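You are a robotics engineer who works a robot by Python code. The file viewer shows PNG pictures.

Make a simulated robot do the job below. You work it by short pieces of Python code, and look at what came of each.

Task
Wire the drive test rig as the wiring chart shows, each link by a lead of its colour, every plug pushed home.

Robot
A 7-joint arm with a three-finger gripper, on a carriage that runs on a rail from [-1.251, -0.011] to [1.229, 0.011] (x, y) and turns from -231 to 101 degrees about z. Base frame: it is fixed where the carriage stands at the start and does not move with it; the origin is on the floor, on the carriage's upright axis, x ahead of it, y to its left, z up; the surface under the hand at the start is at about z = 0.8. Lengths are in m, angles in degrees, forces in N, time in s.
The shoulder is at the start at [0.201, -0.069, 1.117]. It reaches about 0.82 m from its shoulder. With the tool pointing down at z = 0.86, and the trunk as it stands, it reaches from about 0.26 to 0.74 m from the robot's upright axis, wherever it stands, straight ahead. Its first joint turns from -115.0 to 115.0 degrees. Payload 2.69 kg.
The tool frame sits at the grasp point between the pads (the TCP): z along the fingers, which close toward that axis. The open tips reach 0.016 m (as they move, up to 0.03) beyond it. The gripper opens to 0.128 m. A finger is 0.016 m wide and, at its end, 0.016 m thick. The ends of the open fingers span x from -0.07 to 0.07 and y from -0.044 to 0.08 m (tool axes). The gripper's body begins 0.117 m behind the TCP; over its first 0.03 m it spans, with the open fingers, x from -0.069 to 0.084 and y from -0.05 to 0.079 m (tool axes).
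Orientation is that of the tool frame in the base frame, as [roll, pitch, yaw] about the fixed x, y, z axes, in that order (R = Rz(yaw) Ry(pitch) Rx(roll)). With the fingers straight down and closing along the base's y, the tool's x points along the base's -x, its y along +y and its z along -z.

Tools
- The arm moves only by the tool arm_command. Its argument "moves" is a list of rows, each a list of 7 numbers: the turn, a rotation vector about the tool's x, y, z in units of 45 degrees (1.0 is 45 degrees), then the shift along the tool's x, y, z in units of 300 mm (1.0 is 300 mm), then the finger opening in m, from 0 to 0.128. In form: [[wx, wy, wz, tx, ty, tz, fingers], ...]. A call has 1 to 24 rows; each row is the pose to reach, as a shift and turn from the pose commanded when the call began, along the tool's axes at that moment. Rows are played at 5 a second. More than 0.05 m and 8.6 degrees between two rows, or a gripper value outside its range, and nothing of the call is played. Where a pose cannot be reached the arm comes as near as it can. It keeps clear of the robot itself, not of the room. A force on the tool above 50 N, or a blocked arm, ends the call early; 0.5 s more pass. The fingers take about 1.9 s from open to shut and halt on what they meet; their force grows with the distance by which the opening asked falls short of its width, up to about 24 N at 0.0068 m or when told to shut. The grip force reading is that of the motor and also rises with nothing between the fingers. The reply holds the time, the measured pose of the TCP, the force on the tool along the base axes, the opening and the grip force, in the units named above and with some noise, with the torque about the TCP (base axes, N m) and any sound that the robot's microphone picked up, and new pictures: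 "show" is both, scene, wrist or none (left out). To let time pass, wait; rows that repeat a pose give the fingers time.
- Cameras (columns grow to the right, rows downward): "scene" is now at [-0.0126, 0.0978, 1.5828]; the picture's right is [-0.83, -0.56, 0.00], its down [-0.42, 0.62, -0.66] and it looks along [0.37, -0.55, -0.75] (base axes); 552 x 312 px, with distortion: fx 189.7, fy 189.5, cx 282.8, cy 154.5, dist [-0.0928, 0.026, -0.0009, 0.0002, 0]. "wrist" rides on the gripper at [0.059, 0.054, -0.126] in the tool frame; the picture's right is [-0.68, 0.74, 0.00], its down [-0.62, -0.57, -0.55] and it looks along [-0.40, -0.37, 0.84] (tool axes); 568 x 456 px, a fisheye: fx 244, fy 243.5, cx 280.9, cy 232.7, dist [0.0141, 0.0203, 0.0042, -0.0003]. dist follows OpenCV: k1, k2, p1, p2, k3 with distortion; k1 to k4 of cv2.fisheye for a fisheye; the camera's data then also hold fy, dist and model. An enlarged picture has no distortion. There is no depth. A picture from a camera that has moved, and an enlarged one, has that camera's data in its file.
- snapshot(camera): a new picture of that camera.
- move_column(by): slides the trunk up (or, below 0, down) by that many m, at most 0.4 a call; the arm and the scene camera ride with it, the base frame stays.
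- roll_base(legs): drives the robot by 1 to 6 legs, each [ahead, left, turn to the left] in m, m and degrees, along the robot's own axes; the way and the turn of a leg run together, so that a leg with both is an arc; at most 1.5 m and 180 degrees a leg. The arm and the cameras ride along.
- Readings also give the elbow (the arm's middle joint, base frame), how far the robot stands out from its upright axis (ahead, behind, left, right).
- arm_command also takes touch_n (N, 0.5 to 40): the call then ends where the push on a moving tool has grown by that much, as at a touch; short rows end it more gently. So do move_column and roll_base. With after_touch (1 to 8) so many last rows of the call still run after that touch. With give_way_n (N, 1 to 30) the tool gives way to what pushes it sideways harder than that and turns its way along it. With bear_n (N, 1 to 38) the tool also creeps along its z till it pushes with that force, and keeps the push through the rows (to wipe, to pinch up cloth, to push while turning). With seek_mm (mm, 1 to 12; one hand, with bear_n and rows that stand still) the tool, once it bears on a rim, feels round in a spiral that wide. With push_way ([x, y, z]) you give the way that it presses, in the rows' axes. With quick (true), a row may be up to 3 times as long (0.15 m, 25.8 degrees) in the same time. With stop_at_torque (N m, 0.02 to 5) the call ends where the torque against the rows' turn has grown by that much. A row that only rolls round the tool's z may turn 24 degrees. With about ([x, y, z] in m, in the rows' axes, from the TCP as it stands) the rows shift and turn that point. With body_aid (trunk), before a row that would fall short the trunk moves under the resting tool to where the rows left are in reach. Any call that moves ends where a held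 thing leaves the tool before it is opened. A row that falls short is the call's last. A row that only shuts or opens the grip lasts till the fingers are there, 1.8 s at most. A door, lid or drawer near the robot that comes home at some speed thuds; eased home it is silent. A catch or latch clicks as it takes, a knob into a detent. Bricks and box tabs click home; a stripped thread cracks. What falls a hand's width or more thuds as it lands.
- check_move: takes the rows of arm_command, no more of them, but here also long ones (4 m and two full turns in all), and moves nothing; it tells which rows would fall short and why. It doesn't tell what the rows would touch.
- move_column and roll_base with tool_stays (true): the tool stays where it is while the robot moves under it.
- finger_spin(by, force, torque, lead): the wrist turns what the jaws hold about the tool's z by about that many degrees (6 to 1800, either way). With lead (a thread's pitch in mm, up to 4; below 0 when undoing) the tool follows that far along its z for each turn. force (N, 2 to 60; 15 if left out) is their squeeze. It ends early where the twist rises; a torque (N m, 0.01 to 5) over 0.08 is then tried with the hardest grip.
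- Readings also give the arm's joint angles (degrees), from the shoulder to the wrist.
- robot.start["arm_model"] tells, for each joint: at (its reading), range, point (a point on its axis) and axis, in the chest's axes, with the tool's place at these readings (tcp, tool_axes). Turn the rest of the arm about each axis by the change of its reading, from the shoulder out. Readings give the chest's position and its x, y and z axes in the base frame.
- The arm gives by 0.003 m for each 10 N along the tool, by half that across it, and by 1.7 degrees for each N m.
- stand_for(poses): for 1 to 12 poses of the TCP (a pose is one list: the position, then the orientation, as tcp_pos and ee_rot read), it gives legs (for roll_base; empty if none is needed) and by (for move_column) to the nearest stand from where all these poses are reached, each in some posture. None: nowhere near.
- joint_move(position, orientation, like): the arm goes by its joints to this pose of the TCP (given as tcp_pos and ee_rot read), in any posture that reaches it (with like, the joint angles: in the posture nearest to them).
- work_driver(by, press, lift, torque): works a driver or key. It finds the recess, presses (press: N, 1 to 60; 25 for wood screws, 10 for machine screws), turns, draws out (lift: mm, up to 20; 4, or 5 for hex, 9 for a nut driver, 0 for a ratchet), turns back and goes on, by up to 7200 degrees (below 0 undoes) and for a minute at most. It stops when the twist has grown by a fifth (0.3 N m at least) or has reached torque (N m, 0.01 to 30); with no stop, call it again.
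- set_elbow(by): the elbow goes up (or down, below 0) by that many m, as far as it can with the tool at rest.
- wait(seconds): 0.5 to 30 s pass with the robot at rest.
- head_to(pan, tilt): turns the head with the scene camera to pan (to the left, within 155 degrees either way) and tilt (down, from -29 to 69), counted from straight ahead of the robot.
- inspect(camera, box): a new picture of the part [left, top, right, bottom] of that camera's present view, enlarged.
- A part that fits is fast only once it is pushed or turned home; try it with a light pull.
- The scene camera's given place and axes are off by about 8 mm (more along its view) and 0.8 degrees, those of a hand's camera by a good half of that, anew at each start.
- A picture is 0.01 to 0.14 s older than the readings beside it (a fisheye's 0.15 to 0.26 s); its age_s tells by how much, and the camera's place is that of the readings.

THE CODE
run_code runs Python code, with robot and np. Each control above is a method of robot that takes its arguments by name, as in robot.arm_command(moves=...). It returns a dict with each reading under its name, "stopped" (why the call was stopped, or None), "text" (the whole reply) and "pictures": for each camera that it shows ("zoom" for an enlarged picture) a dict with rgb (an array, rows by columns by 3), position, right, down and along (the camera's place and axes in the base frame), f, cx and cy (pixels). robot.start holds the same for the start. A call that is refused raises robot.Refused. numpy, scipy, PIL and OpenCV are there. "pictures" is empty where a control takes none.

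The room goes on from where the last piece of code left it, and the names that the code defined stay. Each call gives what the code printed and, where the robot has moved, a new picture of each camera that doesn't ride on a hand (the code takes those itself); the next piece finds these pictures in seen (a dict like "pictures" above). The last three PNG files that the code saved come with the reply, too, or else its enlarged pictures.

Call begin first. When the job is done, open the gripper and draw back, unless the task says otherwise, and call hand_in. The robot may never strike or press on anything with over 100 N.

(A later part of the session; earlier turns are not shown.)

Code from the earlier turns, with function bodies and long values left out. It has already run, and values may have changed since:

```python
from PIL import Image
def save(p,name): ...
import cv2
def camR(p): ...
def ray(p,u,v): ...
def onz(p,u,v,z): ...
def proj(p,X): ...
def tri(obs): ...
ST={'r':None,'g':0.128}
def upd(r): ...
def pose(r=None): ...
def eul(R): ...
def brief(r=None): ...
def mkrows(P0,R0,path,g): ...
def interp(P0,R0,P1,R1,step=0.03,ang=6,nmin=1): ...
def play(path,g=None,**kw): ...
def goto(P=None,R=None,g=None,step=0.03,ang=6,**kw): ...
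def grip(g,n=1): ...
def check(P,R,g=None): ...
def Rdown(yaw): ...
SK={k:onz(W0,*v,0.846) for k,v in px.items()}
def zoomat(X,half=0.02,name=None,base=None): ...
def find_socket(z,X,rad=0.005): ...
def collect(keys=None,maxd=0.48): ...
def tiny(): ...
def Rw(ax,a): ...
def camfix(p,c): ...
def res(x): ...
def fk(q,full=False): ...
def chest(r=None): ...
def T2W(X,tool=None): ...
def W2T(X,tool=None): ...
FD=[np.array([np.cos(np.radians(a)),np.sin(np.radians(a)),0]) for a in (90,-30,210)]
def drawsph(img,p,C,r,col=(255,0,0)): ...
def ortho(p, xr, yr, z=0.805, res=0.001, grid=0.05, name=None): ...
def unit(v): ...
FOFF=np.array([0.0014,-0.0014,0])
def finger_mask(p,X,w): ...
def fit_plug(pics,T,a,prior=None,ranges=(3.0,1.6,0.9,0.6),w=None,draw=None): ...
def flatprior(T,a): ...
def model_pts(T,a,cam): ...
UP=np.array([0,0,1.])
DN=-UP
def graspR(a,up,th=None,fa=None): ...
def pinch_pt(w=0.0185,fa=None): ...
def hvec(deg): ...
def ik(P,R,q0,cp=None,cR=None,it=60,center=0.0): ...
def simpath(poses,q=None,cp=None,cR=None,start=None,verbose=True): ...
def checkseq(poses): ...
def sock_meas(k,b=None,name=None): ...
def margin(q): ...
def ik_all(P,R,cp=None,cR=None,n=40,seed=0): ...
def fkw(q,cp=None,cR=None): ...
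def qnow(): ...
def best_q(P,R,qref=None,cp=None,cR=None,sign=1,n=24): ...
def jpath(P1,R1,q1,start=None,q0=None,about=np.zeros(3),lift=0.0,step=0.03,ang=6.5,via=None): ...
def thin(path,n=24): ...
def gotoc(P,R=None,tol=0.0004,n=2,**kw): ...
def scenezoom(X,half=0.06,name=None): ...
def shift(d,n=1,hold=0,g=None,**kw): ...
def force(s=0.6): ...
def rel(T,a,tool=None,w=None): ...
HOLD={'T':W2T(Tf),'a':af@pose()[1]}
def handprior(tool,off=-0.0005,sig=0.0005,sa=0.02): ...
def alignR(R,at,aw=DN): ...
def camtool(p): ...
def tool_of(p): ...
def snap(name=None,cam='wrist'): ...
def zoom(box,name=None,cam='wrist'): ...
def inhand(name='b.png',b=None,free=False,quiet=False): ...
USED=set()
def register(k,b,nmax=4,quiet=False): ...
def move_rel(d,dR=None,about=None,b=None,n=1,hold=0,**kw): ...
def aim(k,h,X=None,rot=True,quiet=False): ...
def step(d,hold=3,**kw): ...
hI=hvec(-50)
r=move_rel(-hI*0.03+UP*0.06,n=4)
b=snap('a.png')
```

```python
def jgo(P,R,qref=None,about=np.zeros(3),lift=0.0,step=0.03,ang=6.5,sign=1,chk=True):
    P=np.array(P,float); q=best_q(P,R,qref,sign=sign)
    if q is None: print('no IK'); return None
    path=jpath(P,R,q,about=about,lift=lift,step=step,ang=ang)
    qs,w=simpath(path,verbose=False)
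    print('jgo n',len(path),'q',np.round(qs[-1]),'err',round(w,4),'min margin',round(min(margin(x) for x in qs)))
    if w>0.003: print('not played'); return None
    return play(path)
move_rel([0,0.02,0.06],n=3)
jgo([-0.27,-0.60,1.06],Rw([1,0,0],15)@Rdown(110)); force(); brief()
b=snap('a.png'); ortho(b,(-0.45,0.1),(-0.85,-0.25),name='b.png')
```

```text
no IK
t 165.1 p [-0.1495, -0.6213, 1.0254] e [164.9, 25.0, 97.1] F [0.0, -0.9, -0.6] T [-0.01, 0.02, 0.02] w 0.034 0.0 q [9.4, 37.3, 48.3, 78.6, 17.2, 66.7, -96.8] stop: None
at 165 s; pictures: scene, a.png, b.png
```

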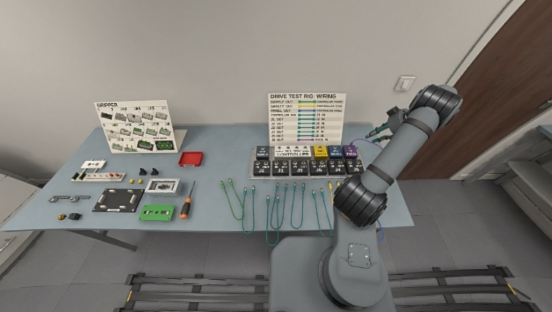

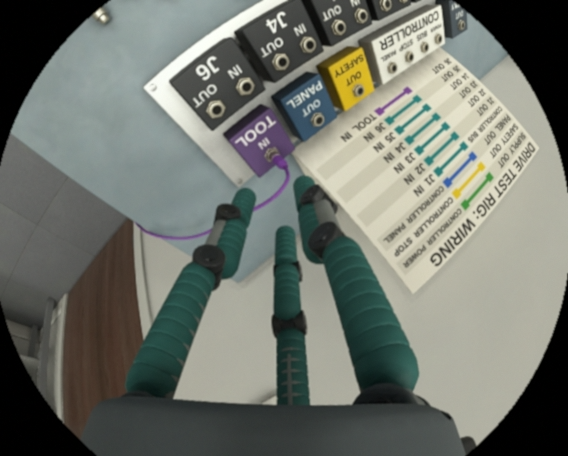

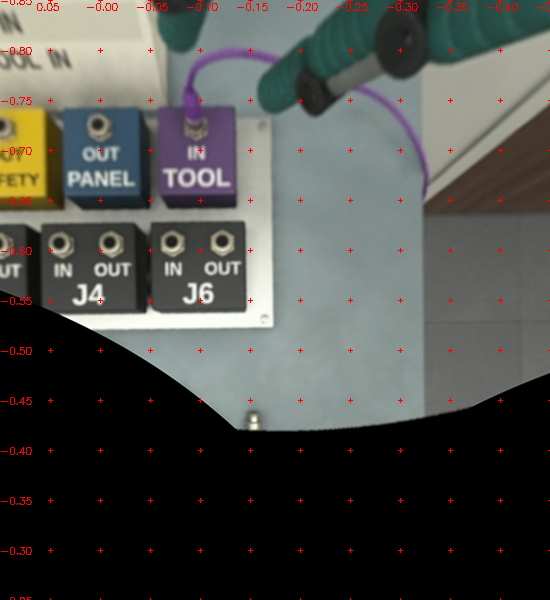

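```python
jgo([0.0,-0.50,1.08],Rdown(100))
r=upd(robot.roll_base(legs=[[0,-0.62,0]])); print(r['robot x, y, heading'],r['stopped']); force(); brief()
b=snap('a.png')
scenezoom([-0.3,-0.62,0.76],0.22,'b.png')
```

```text
jgo n 7 q [-16.  44.  19. 109. -16.  60. -55.] err 0.0 min margin 37
[-0.5102, -0.0029, -90.7] None
t 171.2 p [-0.6343, -0.5049, 1.08] e [-180.0, 0.2, 99.9] F [0.1, 0.7, 0.1] T [-0.02, -0.02, 0.03] w 0.034 0.0 q [-15.5, 44.0, 18.7, 110.2, -15.7, 59.4, -55.1] stop: None
at 171 s; pictures: scene, a.png, b.png
```

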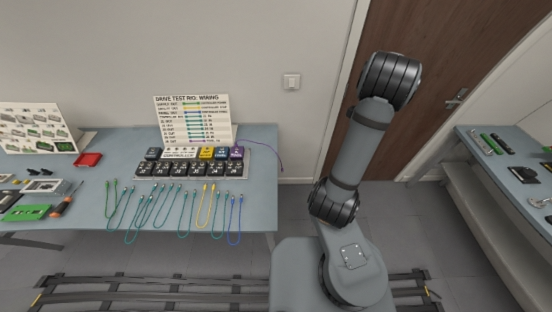

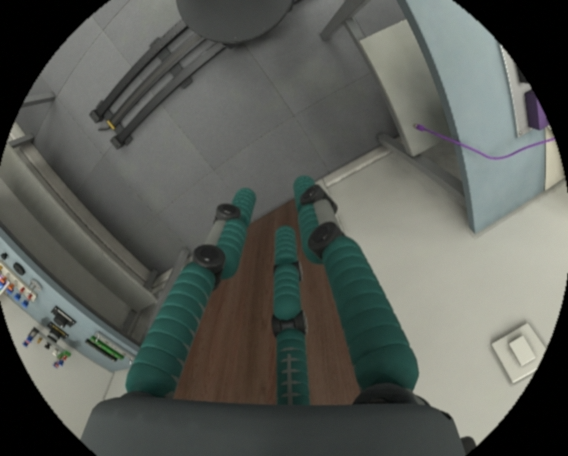

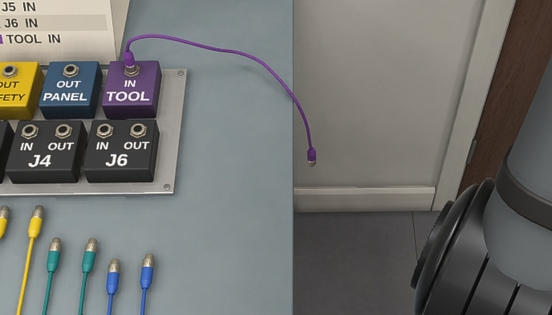

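```python
zs=scenezoom([-0.3,-0.62,0.76],0.22,None)
X,_=tri([(zs,311,157),(b,419,127)]); print(X,_)
z1=zoomat(X,0.05,'a.png',b)
jgo([-0.50,-0.62,0.90],Rw([0,1,0],-20)@Rdown(180)); force(); brief()
b2=snap('c.png'); z2=zoomat(X,0.05,'b.png',b2)
```

```text
[-0.3493 -0.6602  0.6879] [np.float64(0.005559474984713015), np.float64(0.005559474984713053)]
jgo n 13 q [ -10.   24.   57.   91.   18.   48. -142.] err 0.0002 min margin 30
t 174.9 p [-0.4987, -0.6219, 0.8993] e [-179.9, 20.1, 179.9] F [1.1, 0.2, -0.3] T [0.01, -0.01, 0.01] w 0.034 0.0 q [-8.4, 22.1, 57.6, 90.6, 18.0, 47.8, -141.6] stop: None
at 175 s; pictures: scene, a.png, c.png, b.png
```

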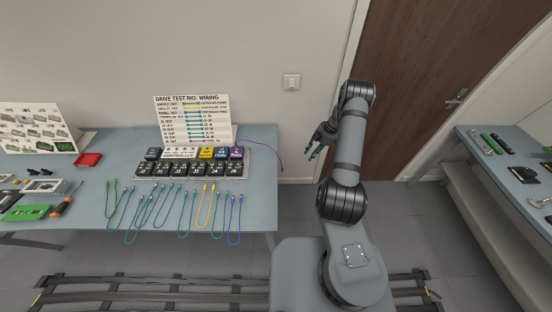

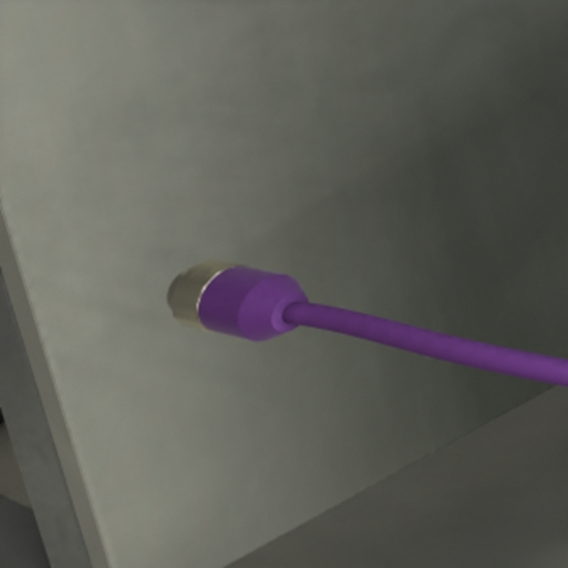

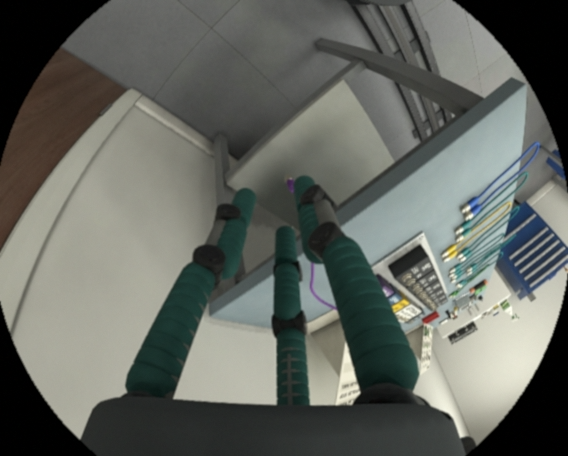

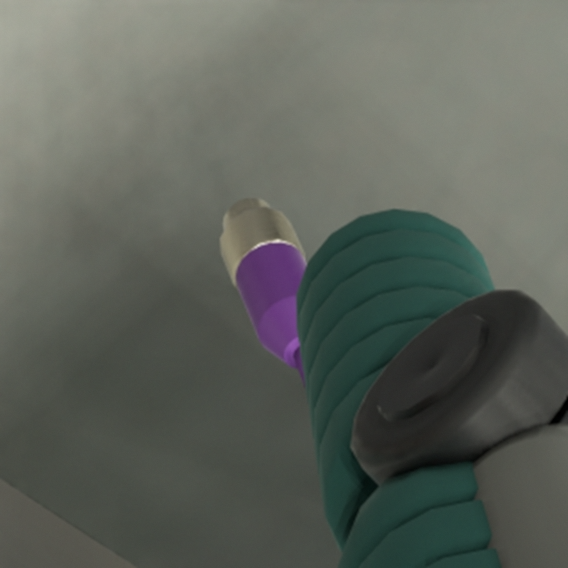

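```python
tip,_=tri([(z1,174,296),(z2,245,205)]); rear,_2=tri([(z1,292,312),(z2,296,355)]); print(tip,rear,_,_2,np.linalg.norm(tip-rear))
T2,a2,inf=fit_plug([z1,z2],tip,unit(tip-rear),draw='a.png'); print(T2,a2,inf)
Rg=graspR(a2,-hvec(0)); Pg=T2-a2*0.030-Rg@pinch_pt()
grip(0.045)
Ppre=Pg+np.array([-0.055,0,0.02])
jgo(Ppre,Rg); force(); brief(); b=snap('c.png'); z=zoomat(T2-a2*0.022,0.04,'b.png',b)
```

```text
[-0.3562 -0.6555  0.6682] [-0.349  -0.66    0.7034] [np.float64(0.0009263285782540278), np.float64(0.0009263285782540883)] [np.float64(0.00182108793979946), np.float64(0.0018210879397996527)] 0.036209279387683445
[-0.352  -0.6582  0.6612] [-0.1523  0.0662 -0.9861] {'n': 112, 'inl': 90, 'med': 0.074}
jgo n 7 q [ -8.   9.  96.  44.  12.  55. -95.] err 0.0001 min margin 33
t 178.0 p [-0.4168, -0.6607, 0.7291] e [166.8, 14.4, 147.9] F [-0.5, -0.1, 0.1] T [-0.02, -0.02, 0.03] w 0.0452 0.1 q [-7.4, 8.2, 96.4, 43.9, 11.6, 55.2, -94.8] stop: None
at 178 s; pictures: scene, a.png, c.png, b.png
```

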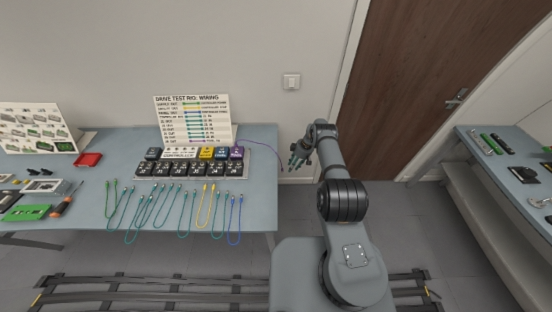

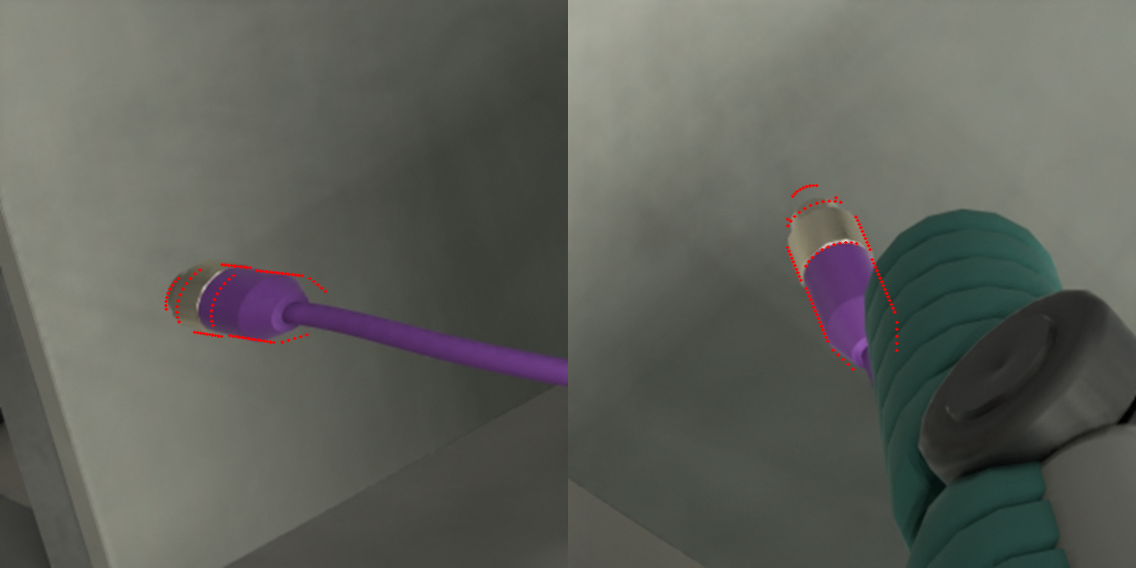

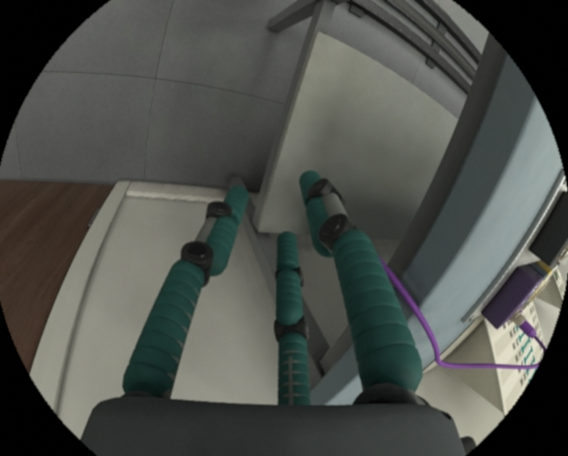

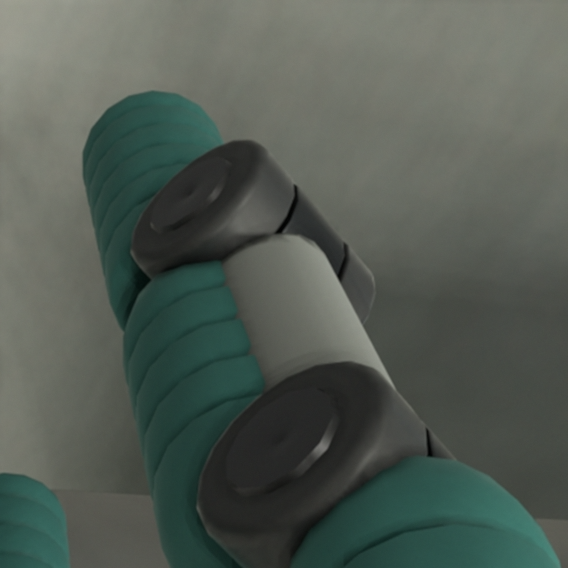

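```python
Rg=graspR(a2,-hvec(0),32); Pg=T2-a2*0.030-Rg@pinch_pt()
goto(Pg-Rg[:,2]*0.07+[-0.01,0.035,0],Rg); force(); brief(); b=snap(); zA=zoomat(T2-a2*0.022,0.04,'a.png',b)
goto(Pg-Rg[:,2]*0.06+[-0.01,-0.0,0],Rg); force(); brief(); b=snap('c.png'); zB=zoomat(T2-a2*0.022,0.04,'b.png',b)
```

```text
t 179.6 p [-0.3982, -0.6292, 0.7745] e [164.6, 17.9, 146.6] F [0.4, 0.0, 0.2] T [0.0, 0.03, -0.03] w 0.0452 0.0 q [-12.3, 15.4, 82.3, 70.1, 26.1, 45.7, -106.9] stop: None
goto off by 0.004610298110055494 0.580599007307113
time_s: 180.4
tcp_pos: [-0.4004, -0.6669, 0.764]
ee_rot: [163.9, 17.9, 146.8]
force: [-0.2, 0.8, 0.5]
torque: [-0.03, 0.01, -0.02]
gripper_width: 0.0452
gripper_force: 0.0
joint angles: [-6.9, 8.1, 91.7, 47.6, 15.5, 58.6, -99.0]
elbow: [-0.5066, -0.505, 1.1714]
joints allow a turn about the tool's z of: [270.0, -80.0]
trunk travel left (down, up): [-0.834, 0.156]
robot x, y, heading: [-0.5107, -0.0029, -90.7]
stands out: [0.742, 0.219, 1.955, 0.95]
chest position: [-0.5138, -0.0058, 1.2181]
chest axes: [[-0.0113, -0.9999, 0.0], [0.9999, -0.0113, 0.0002], [-0.0002, 0.0, 1.0]]
head pan, tilt: [0.1, 51.9]
t 181.0 p [-0.4003, -0.6671, 0.7639] e [164.2, 18.2, 146.8] F [0.2, 0.2, 0.4] T [-0.01, 0.0, 0.02] w 0.0452 0.1 q [-7.1, 8.4, 91.5, 48.1, 15.9, 58.1, -99.3] stop: None
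at 181 s; pictures: scene, a.png, c.png, b.png
```

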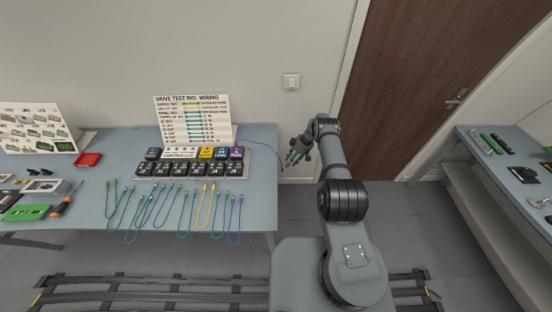

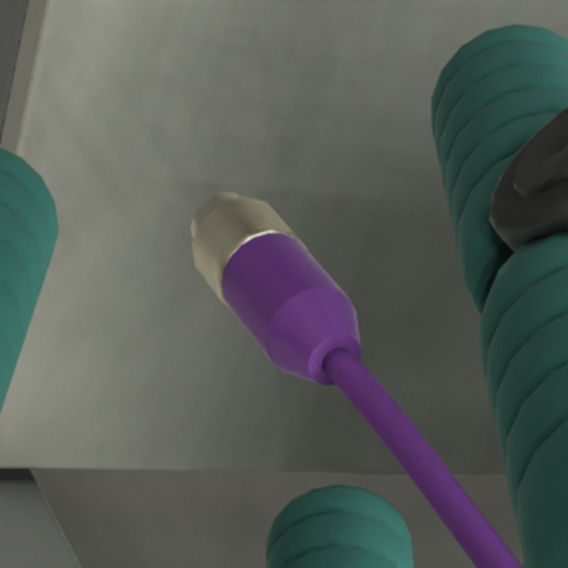

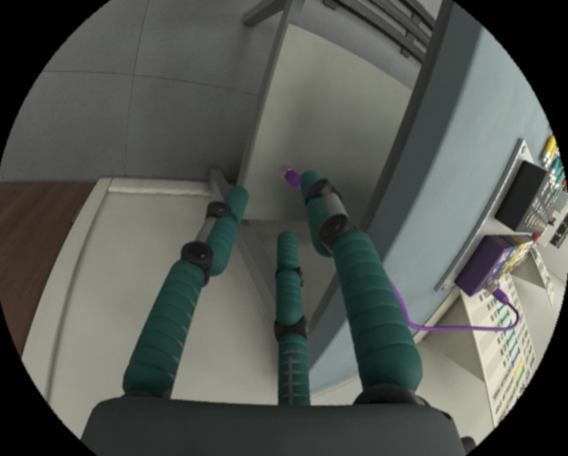

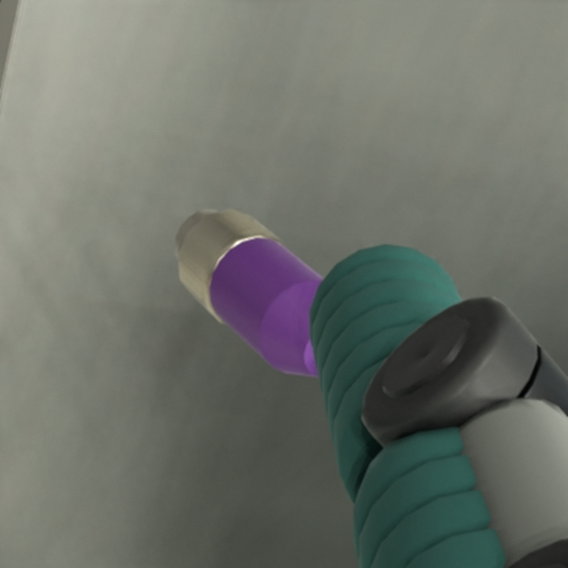

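```python
def seed_at(p,uv,T,a,s=0.028):
    o,d=ray(p,*uv); C=T-a*s; C2=o+d*((C-o)@d); return T+(C2-C)
def fit_best(pics,T,a,prior=None,n=6,sp=0.002,sa=0.12,draw=None):
    rng=np.random.default_rng(0); best=None
    for i in range(n):
        ai=unit(a+(rng.normal(size=3)*sa if i else 0)); Ti=T-a*0.025+ai*0.025+(rng.normal(size=3)*sp if i else 0)
        try: Tn,an,inf=fit_plug(pics,Ti,ai,prior)
        except Exception as ex: continue
        pen=0 if prior is None else float(np.sum(np.square(prior(Tn,an))))
        sc=inf['inl']-40*inf['med']-0.5*pen
        if best is None or sc>best[0]: best=(sc,Tn,an,inf)
    return fit_plug(pics,best[1],best[2],prior,ranges=(0.6,),draw=draw)
fa_=fit_best([zA],seed_at(zA,(282,290),T2,a2),a2,draw='a.png'); print(fa_)
fb_=fit_best([zB],seed_at(zB,(268,292),T2,a2),a2,draw='b.png'); print(fb_)
print(fit_best([z2],seed_at(z2,(273,288),T2,a2),a2)); print(fit_best([z1],seed_at(z1,(243,303),T2,a2),a2))
```

```text
(array([-0.351 , -0.6586,  0.662 ]), array([ 0.0115, -0.0199, -0.9997]), {'n': 79, 'inl': 69, 'med': 0.03})
(array([-0.3518, -0.6586,  0.6618]), array([ 0.021 , -0.0107, -0.9997]), {'n': 77, 'inl': 72, 'med': 0.037})
(array([-0.3538, -0.6578,  0.6689]), array([ 0.0193, -0.0093, -0.9998]), {'n': 64, 'inl': 61, 'med': 0.034})
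code18:9: RuntimeWarning: invalid value encountered in sqrt
  n=e1*(r/L)+sg*e2*np.sqrt(1-(r/L)**2); pts.append(C+r*n); nrm.append(n); kind.append(0)
(array([-0.3489, -0.6595,  0.6565]), array([ 0.0014, -0.0072, -1.    ]), {'n': 86, 'inl': 73, 'med': 0.025})
at 181 s; pictures: a.png, b.png
```

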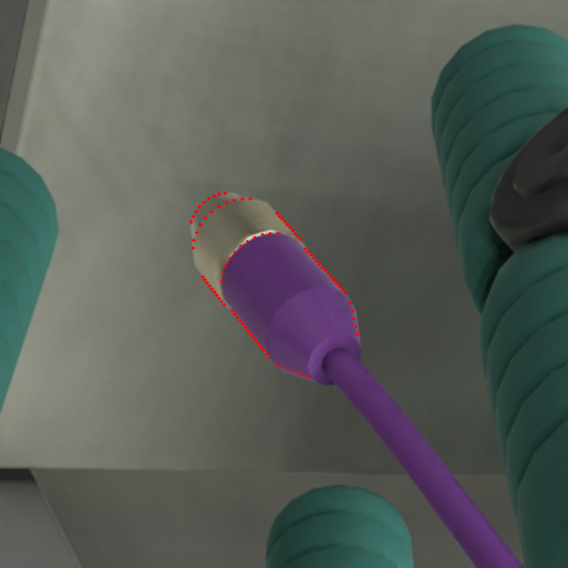

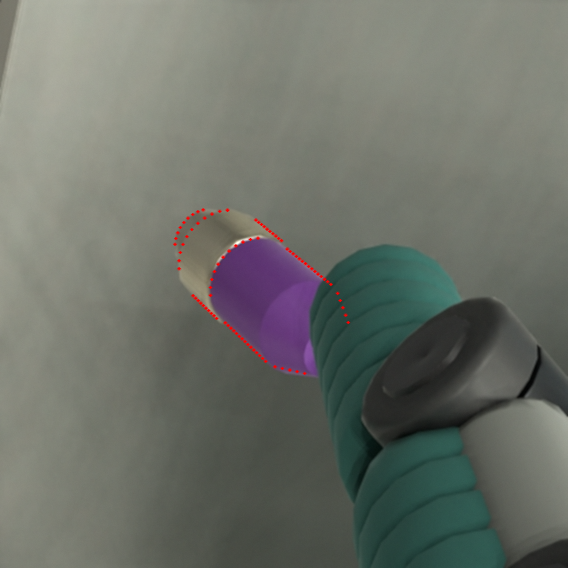

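```python
def cplay(poses,b,g=None,step=0.02,ang=5,hold=0,**kw):
    g=ST['g'] if g is None else g
    P0,R0=b['tool']; path=[]; Pa,Ra=P0,R0
    for P,R in poses:
        path+=interp(Pa,Ra,np.array(P),R,step,ang); Pa,Ra=np.array(P),R
    path+=path[-1:]*hold
    for i in range(0,len(path),24):
        ch=path[i:i+24]; r=upd(robot.arm_command(moves=mkrows(P0,R0,ch,g),**kw)); ST['g']=g
        if r['stopped']: print('STOPPED',r['stopped'][:70]); break
        P0,R0=ch[-1]
    return r
T2=np.array([-0.3517,-0.6586,0.6619]); a2=unit([0.015,-0.012,-1])
Rg=graspR(a2,-hvec(0),28); Pg=T2-a2*0.030-Rg@pinch_pt()
cplay([(Pg+[-0.035,0,0.01],Rg),(Pg,Rg)],b,step=0.012); force(); brief()
b=snap('a.png'); z=zoomat(T2-a2*0.022,0.035,None,b)
Tf,af,inf=fit_best([z],T2,a2,draw='b.png'); print(Tf,af,inf,rel(Tf,af,b['tool'],0.0185))
```

```text
t 183.5 p [-0.3708, -0.6564, 0.7117] e [165.2, 24.8, 146.7] F [-0.6, 0.5, 0.8] T [0.04, 0.0, 0.03] w 0.0452 0.1 q [-8.7, 9.6, 100.2, 46.5, 31.4, 50.2, -110.6] stop: None
[-0.352  -0.6585  0.6609] [ 0.0162 -0.0189 -0.9997] {'n': 85, 'inl': 85, 'med': 0.031} pinch 32.5 mm from tip, axis offset (A,side,z) [ 1.4 -0.5 -0.7] mm, theta 27.6, side angle -0.6
at 184 s; pictures: scene, a.png, b.png
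```

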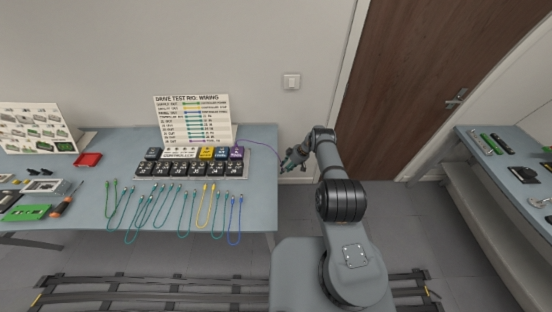

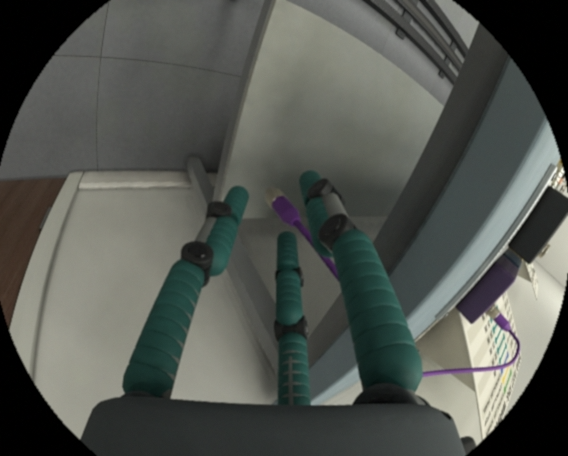

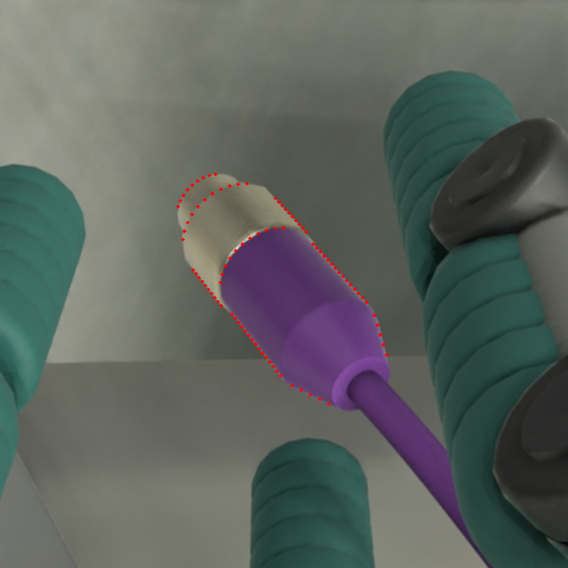

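```python
move_rel([-0.0018,0,-0.0035]); grip(0.024); grip(0.0,2); force(); brief()
b=snap(); HOLD['T']=pinch_pt()+(af@b['tool'][1])*0.029; HOLD['a']=af@b['tool'][1]
T,a,inf=inhand('b.png',b); print(T,a)
```

```text
t 186.9 p [-0.371, -0.6563, 0.7066] e [165.6, 24.9, 146.9] F [-0.4, 0.4, -0.1] T [0.0, -0.02, -0.02] w 0.0178 23.5 q [-8.7, 9.9, 100.7, 46.4, 32.2, 49.5, -111.5] stop: None
pinch 30.3 mm from tip, axis offset (A,side,z) [-0.4  0.1  0.2] mm, theta 28.0, side angle 1.0 {'n': 48, 'inl': 48, 'med': 0.009}
[-0.353  -0.6574  0.6607] [ 0.0076  0.0024 -1.    ]
at 187 s; pictures: scene, b.png
```

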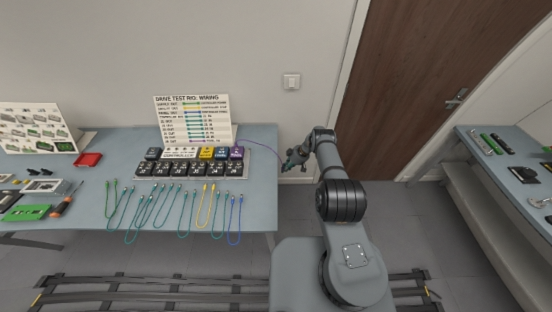

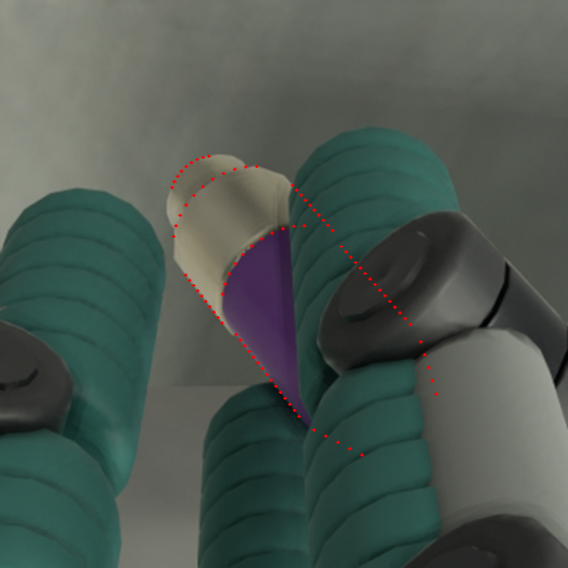

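```python
Ri=alignR(pose()[1],HOLD['a']); off=-Ri@HOLD['T']
seq=[(np.array([-0.365,-0.64,0.76])+off,Ri),(np.array([-0.36,-0.58,0.88])+off,Ri),(np.array([-0.24,-0.55,0.895])+off,Ri),(SK['J6OUT']+[0,0,0.025]+off,Ri)]
qs,w=simpath(seq); print(checkseq(seq))
cplay(seq,b,step=0.02); force(); brief()
b=snap('a.png'); inhand('b.png',b); scenezoom([-0.18,-0.62,0.85],0.18,'c.png')
```

```text
[ -14.   19.   77.   78.   38.   44. -120.] 0.0001
[ -20.   26.   50.  108.   40.   43. -124.] 0.0001
[ -32.   24.   46.  113.   52.   37. -119.] 0.0001
[-34.  12.  58.  87.  41.  39. -92.] 0.0001
every row is in reach
t 193.8 p [-0.1436, -0.5957, 0.9197] e [165.5, 24.9, 146.8] F [0.1, 0.4, 0.2] T [0.03, -0.02, 0.03] w 0.0178 23.6 q [-36.4, 15.7, 57.9, 86.9, 40.4, 40.5, -93.0] stop: None
pinch 30.5 mm from tip, axis offset (A,side,z) [-0.5  0.   0.3] mm, theta 28.2, side angle 0.9 {'n': 51, 'inl': 50, 'med': 0.022}
at 194 s; pictures: scene, a.png, b.png, c.png
```

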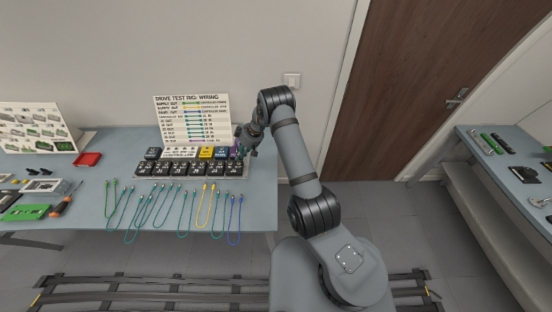

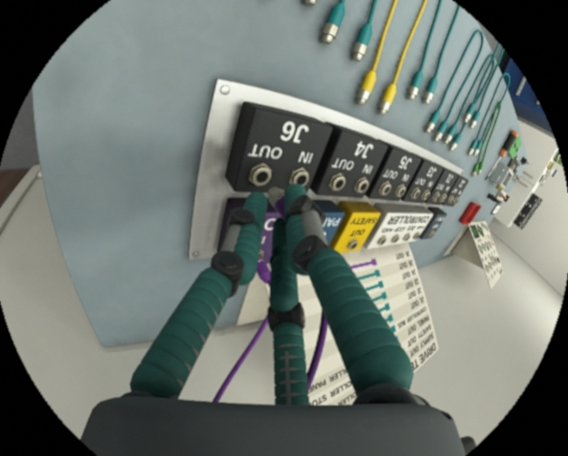

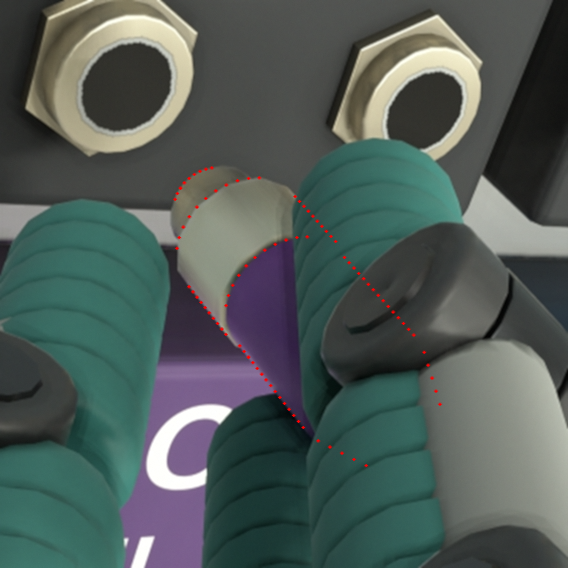

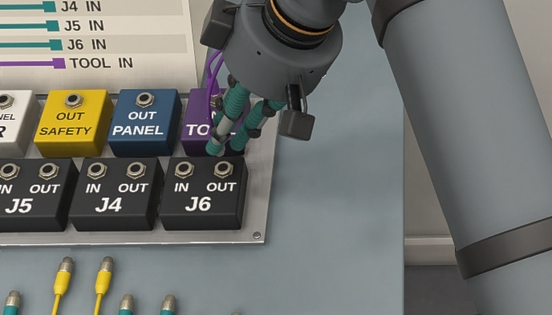

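```python
def heard(r): return [l for l in r['text'].split('\n') if 'heard' in l]
BIAS=np.zeros(3)   # true tip minus fitted tip, tool axes
def aim(k,h,quiet=False,name='b.png'):
    b=snap(); T,a,inf=inhand(name,b,quiet=quiet); X=register(k,b,quiet=quiet); T=T+b['tool'][1]@BIAS
    e=X+[0,0,h]-T; print('tip error mm',np.round(-e*1e3,2),'tilt',np.round(np.degrees(a[:2]),1),inf)
    return e,a,X,T
def centre(k,h=0.005):
    for i in range(4):
        e,a,X,T=aim(k,h,quiet=i>0)
        tilt=np.degrees(np.linalg.norm(a[:2]))
        if np.linalg.norm(e[:2])<0.0003 and abs(e[2])<0.0015 and tilt<1.3: return -e
        if np.linalg.norm(e[:2])>0.003 and e[2]<-0.004:
            move_rel([e[0],e[1],0],alignR(np.eye(3),a) if tilt>0.8 else None,HOLD['T']); move_rel([0,0,e[2]],n=2)
        else: move_rel(e,alignR(np.eye(3),a) if tilt>0.8 else None,HOLD['T'],n=2)
        force(0.5)
    return None
e=centre('J6OUT'); print(e)
r=move_rel([0,0,-0.010],n=14,touch_n=4.0); print(r['stopped'] and r['stopped'][:20]); force(); brief()
e,a,X,T=aim('J6OUT',0.0)
```

```text
pinch 30.4 mm from tip, axis offset (A,side,z) [-0.5  0.   0.3] mm, theta 28.2, side angle 0.9 {'n': 51, 'inl': 50, 'med': 0.016}
reg ['J6OUT', 'J6IN', 'J4OUT', 'J4IN'] d [-1.42  1.21  0.83] res 1.0
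tip error mm [-0.91 -0.97 19.54] tilt [0.2 0.2] {'n': 51, 'inl': 50, 'med': 0.016}
tip error mm [-0.08  0.26  0.51] tilt [0.2 0.3] {'n': 51, 'inl': 50, 'med': 0.026}
[-0.0001  0.0003  0.0005]
stopped in row 13: t
t 199.0 p [-0.1407, -0.5955, 0.8937] e [165.5, 24.9, 146.8] F [0.0, 0.4, 0.3] T [0.01, 0.03, 0.0] w 0.0178 23.8 q [-36.8, 15.9, 62.2, 85.3, 44.1, 38.5, -96.1] stop: None
pinch 30.5 mm from tip, axis offset (A,side,z) [-0.7 -0.   0.4] mm, theta 32.0, side angle 1.2 {'n': 52, 'inl': 49, 'med': 0.042}
reg ['J4OUT', 'J4IN', 'J5OUT', 'SAFETY'] d [-0.23  0.14  0.31] res 1.2
tip error mm [-0.95  0.91 -1.8 ] tilt [-3.5  0.5] {'n': 52, 'inl': 49, 'med': 0.042}
at 199 s; pictures: scene, b.png
```

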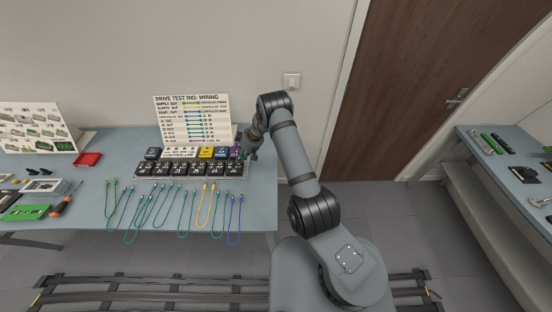

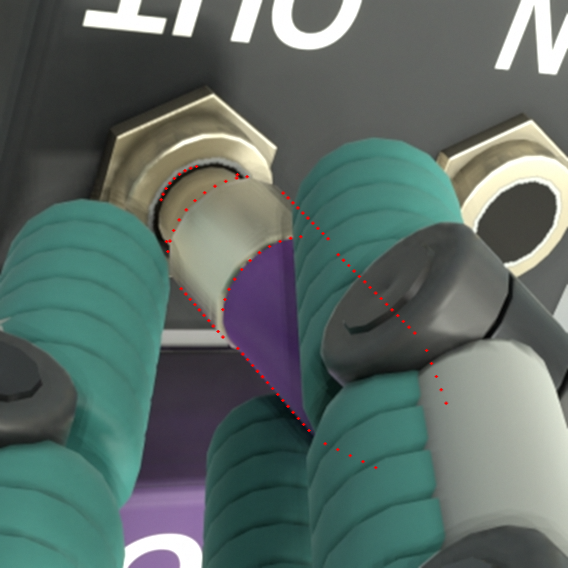

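```python
def push(maxd=0.016):
    snapd=False; tot=0
    r=move_rel([0,0,-0.008],n=10,hold=2,touch_n=16.0); tot+=0.008; snapd|=bool(heard(r)); print('push',r['force'],r['torque'],heard(r),(r['stopped'] or '')[:20])
    while tot<maxd:
        if r['force'][2]>13.5 and snapd or r['force'][2]>19: break
        r=move_rel([0,0,-0.002],n=2,hold=3); tot+=0.002; snapd|=bool(heard(r)); print('  ',round(tot*1e3),r.get('mean force'),r['torque'],r['gripper_width'],heard(r))
    return snapd,r
def unload():
    for i in range(4):
        F,_=force(0.6)
        if abs(F[2])<1.5: break
        move_rel([0,0,F[2]*0.00052])
    print('unloaded',F)
ok,r=push(); print(ok); unload()
b=snap(); z=zoomat(SK['J6OUT']+[0,0,0.012],0.028,'b.png',b); ZSEAT=z; XSEAT=register('J6OUT',b)
```

```text
push [-0.3, 0.7, 10.0] [0.03, -0.15, -0.01] [] 
   10 [-0.54, 0.6, 8.81] [0.02, -0.1, 0.04] 0.0178 ['heard: snap']
   12 [-1.88, 1.37, 11.54] [0.05, -0.13, 0.05] 0.0178 []
   14 [-1.51, 1.87, 15.13] [0.08, -0.28, 0.01] 0.0178 []
True
unloaded [-1.7  1.  -0.9]
reg ['J4OUT', 'J4IN', 'J5OUT', 'J5IN'] d [-2.19  0.25  0.41] res 1.7
at 207 s; pictures: scene, b.png
```

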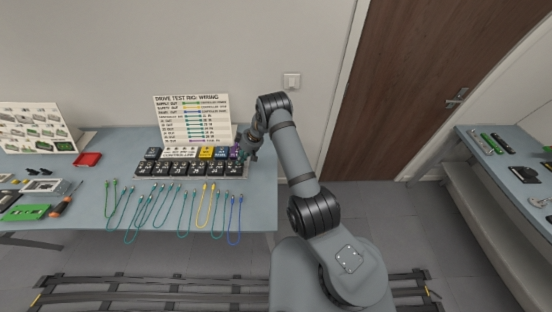

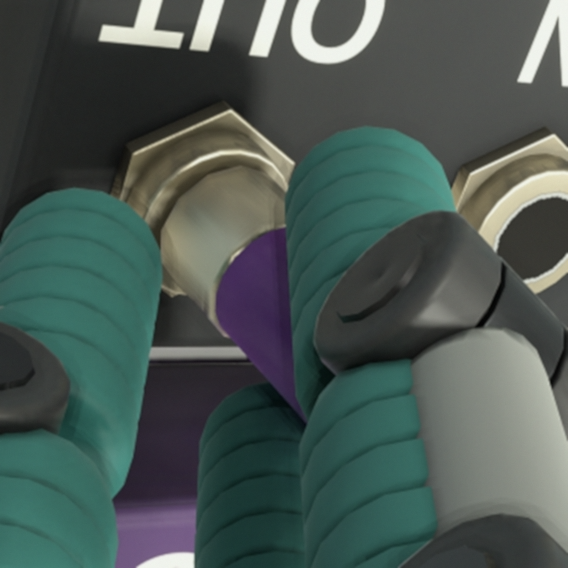

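```python
_mp=model_pts
def model_notip(T,a,cam):
    X,N,k=_mp(T,a,cam); ok=((T-X)@a>0.0085); return X[ok],N[ok],k[ok]
model_pts=model_notip
hp=handprior(ZSEAT['tool'],0.0)
Ts,as_,inf=fit_plug([ZSEAT],XSEAT-[0,0,0.008],DN,lambda T,a:[hp(T,a)[0],a[0]/0.005,a[1]/0.005],draw='b.png')
model_pts=_mp
print((Ts-XSEAT)*1e3,as_,inf,rel(Ts,as_,ZSEAT['tool']))
print('true in hand',rel(XSEAT-[0,0,0.008],DN,ZSEAT['tool']))
r=step([0,0,0.0018]); r=step([0,0,-0.0018])
def release(hd):
    h=hvec(hd); grip(0.034)
    r=move_rel(-h*0.025+UP*0.02,n=4,touch_n=5)
    if r['stopped']: print('release stopped',r['force']); return r
    r=move_rel(-h*0.03+UP*0.05,n=4,touch_n=5)
    if r['stopped']: print('release stopped',r['force']); return r
    force(); brief(); return r
release(0); USED.add('J6OUT')
b=snap('a.png'); scenezoom([-0.15,-0.62,0.87],0.16,'c.png')
```

```text
[ 1.723  -0.064  -8.4385] [-0.0043 -0.0047 -1.    ] {'n': 30, 'inl': 23, 'med': 0.105} pinch 30.3 mm from tip, axis offset (A,side,z) [-0.3  0.   0.1] mm, theta 28.3, side angle 0.5
true in hand pinch 29.9 mm from tip, axis offset (A,side,z) [ 1.4 -0.  -0.7] mm, theta 28.1, side angle 0.8
[0.  0.  1.8] F [-2.4, 0.3, -4.5] T [-0.04, 0.17, -0.01] [-0.1393, -0.5936, 0.887] 0.0178 [] 
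[ 0.   0.  -1.8] F [-1.5, -0.5, -0.8] T [0.02, 0.06, 0.02] [-0.1395, -0.5936, 0.887] 0.0178 [] 
t 214.3 p [-0.1962, -0.5947, 0.9578] e [165.9, 24.5, 147.0] F [-0.9, 0.2, -0.3] T [0.01, 0.03, 0.02] w 0.0339 0.1 q [-32.9, 17.7, 49.7, 94.8, 36.9, 43.4, -96.2] stop: None
at 214 s; pictures: scene, b.png, a.png, c.png
```

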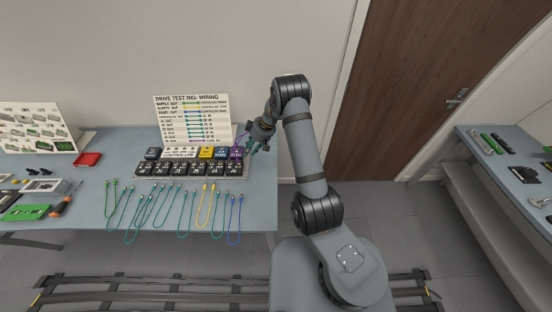

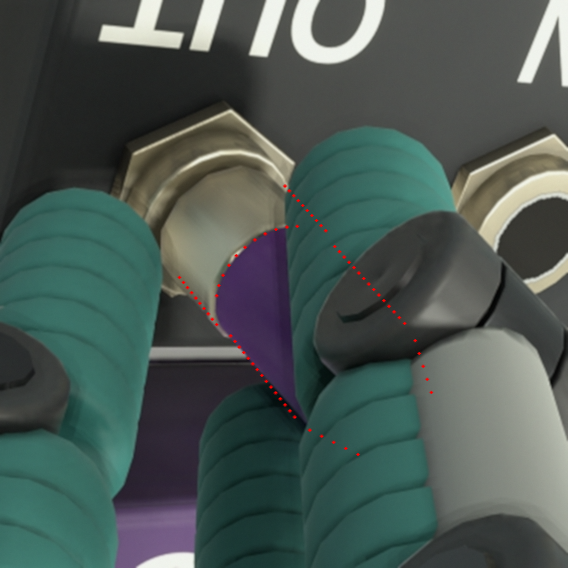

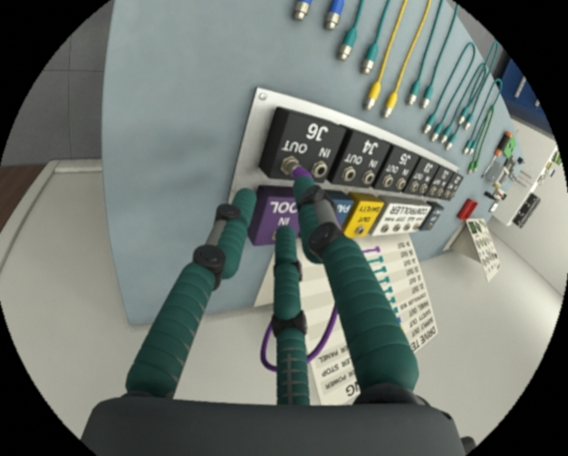

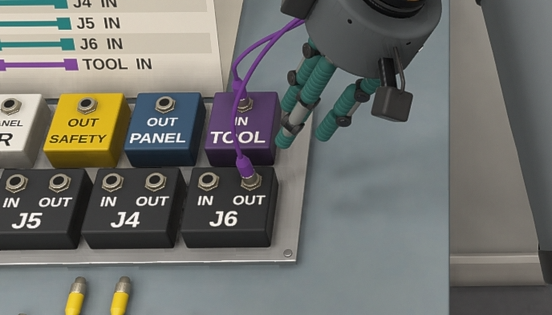

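```python
move_rel([-0.09,0.05,0.0],n=6); move_rel([-0.02,0.08,0.05],n=5); force(1.0); brief()
b=snap('a.png'); scenezoom([-0.15,-0.62,0.87],0.18,'c.png')
```

```text
t 218.5 p [-0.3061, -0.465, 1.0074] e [166.0, 24.5, 146.9] F [0.0, -1.0, 1.0] T [0.01, -0.04, 0.05] w 0.0339 0.0 q [-33.3, 34.3, 24.4, 135.5, 47.2, 39.5, -124.1] stop: None
at 218 s; pictures: scene, a.png, c.png
```

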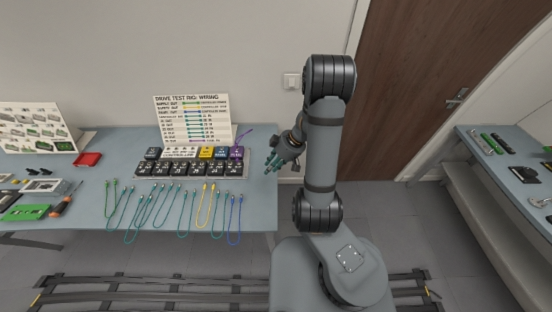

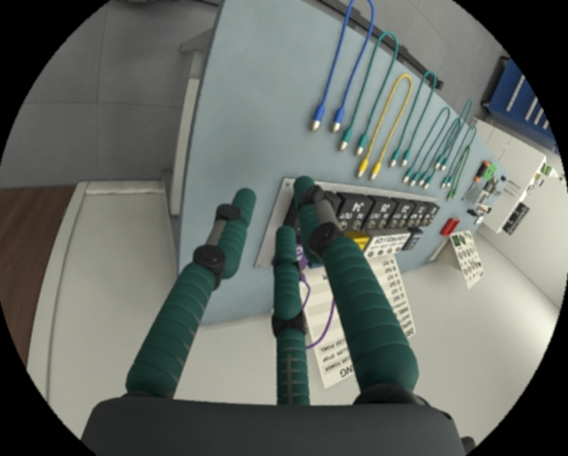

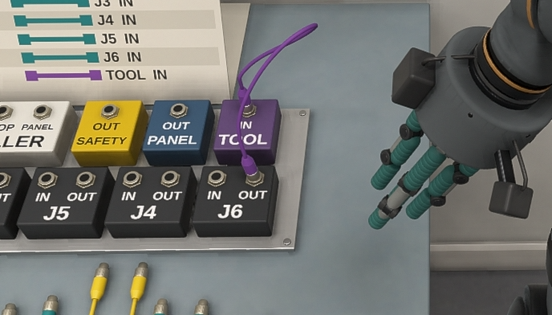

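```python
def hand_spheres(w=0.03):
    S=[]; rho=w/2+0.008
    for f in FD:
        for z_,r_,rad in [(0.023,0.0085,rho),(0.01,0.0085,rho),(-0.008,0.011,rho+0.004),(-0.025,0.010,rho+0.003),(-0.042,0.012,rho+0.006),(-0.06,0.011,rho*0.75+0.014),(-0.08,0.012,rho*0.5+0.024),(-0.10,0.013,rho*0.25+0.033)]:
            S.append([*(FOFF+f*rad+[0,0,z_]),r_])
    for z_ in (-0.13,-0.16):
        for t in np.radians(np.arange(0,360,30)): S.append([0.04*np.cos(t),0.04*np.sin(t),z_,0.014])
    for z_ in (-0.2,-0.24): S.append([0,0,z_,0.045])
    S.append([0,0,-0.28,0.06])
    S.append([0.067,0.061,-0.143,0.022]); S.append([*CAM2,0.026])
    return np.array(S)
CAM2=[-0.062,-0.056,-0.143]
zs=scenezoom(T2W([0,0,-0.12]),0.17,None); img=zs['rgb'].copy()
for s_ in hand_spheres(0.034): drawsph(img,zs,T2W(s_[:3]),s_[3])
Image.fromarray(cv2.resize(np.hstack([zs['rgb'],img]),None,fx=1.3,fy=1.3)).save('a.png')
```

```text
at 218 s; pictures: a.png
```

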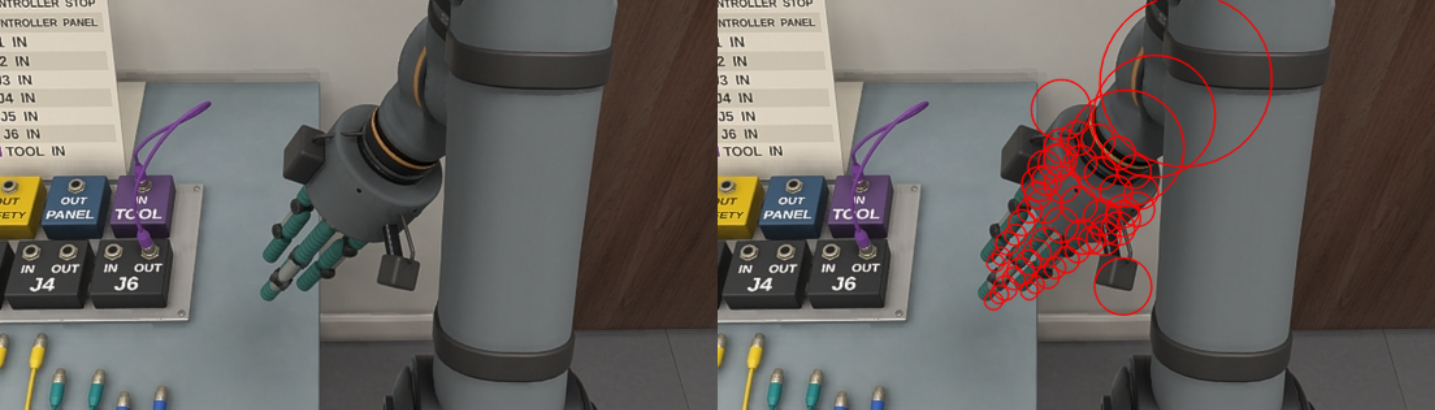

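```python
zs['tool']=pose()
P,R=pose(); goto(P,R@Rw([0,0,1],70)); force(); brief()
zs2=scenezoom(T2W([0,0,-0.12]),0.17,'a.png'); zs2['tool']=pose()
def intool(p):
    q=dict(p); P,R=p['tool']; q['position']=(np.array(p['position'])-P)@R
    for k in ('right','down','along'): q[k]=np.array(p[k])@R
    return q
o,d=ray(intool(zs),305/1.3,152/1.3)
for t in np.arange(0.6,0.9,0.02): print(round(t,2),o+d*t,proj(intool(zs2),o+d*t))
```

```text
t 221.8 p [-0.3042, -0.4643, 1.0064] e [152.0, -3.9, 80.8] F [-0.1, -0.5, -0.1] T [0.0, 0.01, 0.0] w 0.0339 0.2 q [-31.7, 31.8, 24.3, 136.2, 48.7, 39.0, -54.5] stop: None
0.6 [-0.0566  0.0662 -0.1888] [[260.4068  57.2549]]
0.62 [-0.0578  0.0516 -0.1751] [[266.4259  71.1012]]
0.64 [-0.0589  0.037  -0.1615] [[272.199   84.3818]]
0.66 [-0.0601  0.0224 -0.1479] [[277.7409  97.1305]]
0.68 [-0.0612  0.0078 -0.1342] [[283.0652 109.3788]]
0.7 [-0.0623 -0.0068 -0.1206] [[288.1846 121.1554]]
0.72 [-0.0635 -0.0214 -0.107 ] [[293.1106 132.4872]]
0.74 [-0.0646 -0.036  -0.0934] [[297.8539 143.3989]]
0.76 [-0.0658 -0.0506 -0.0797] [[302.4246 153.9134]]
0.78 [-0.0669 -0.0652 -0.0661] [[306.8319 164.052 ]]
0.8 [-0.0681 -0.0798 -0.0525] [[311.0844 173.8345]]
0.82 [-0.0692 -0.0944 -0.0388] [[315.1901 183.2794]]
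0.84 [-0.0704 -0.109  -0.0252] [[319.1565 192.4038]]
0.86 [-0.0715 -0.1235 -0.0116] [[322.9906 201.2238]]
0.88 [-0.0727 -0.1381  0.002 ] [[326.6988 209.7543]]
0.9 [-0.0738 -0.1527  0.0157] [[330.2873 218.0094]]
at 222 s; pictures: scene, a.png
```

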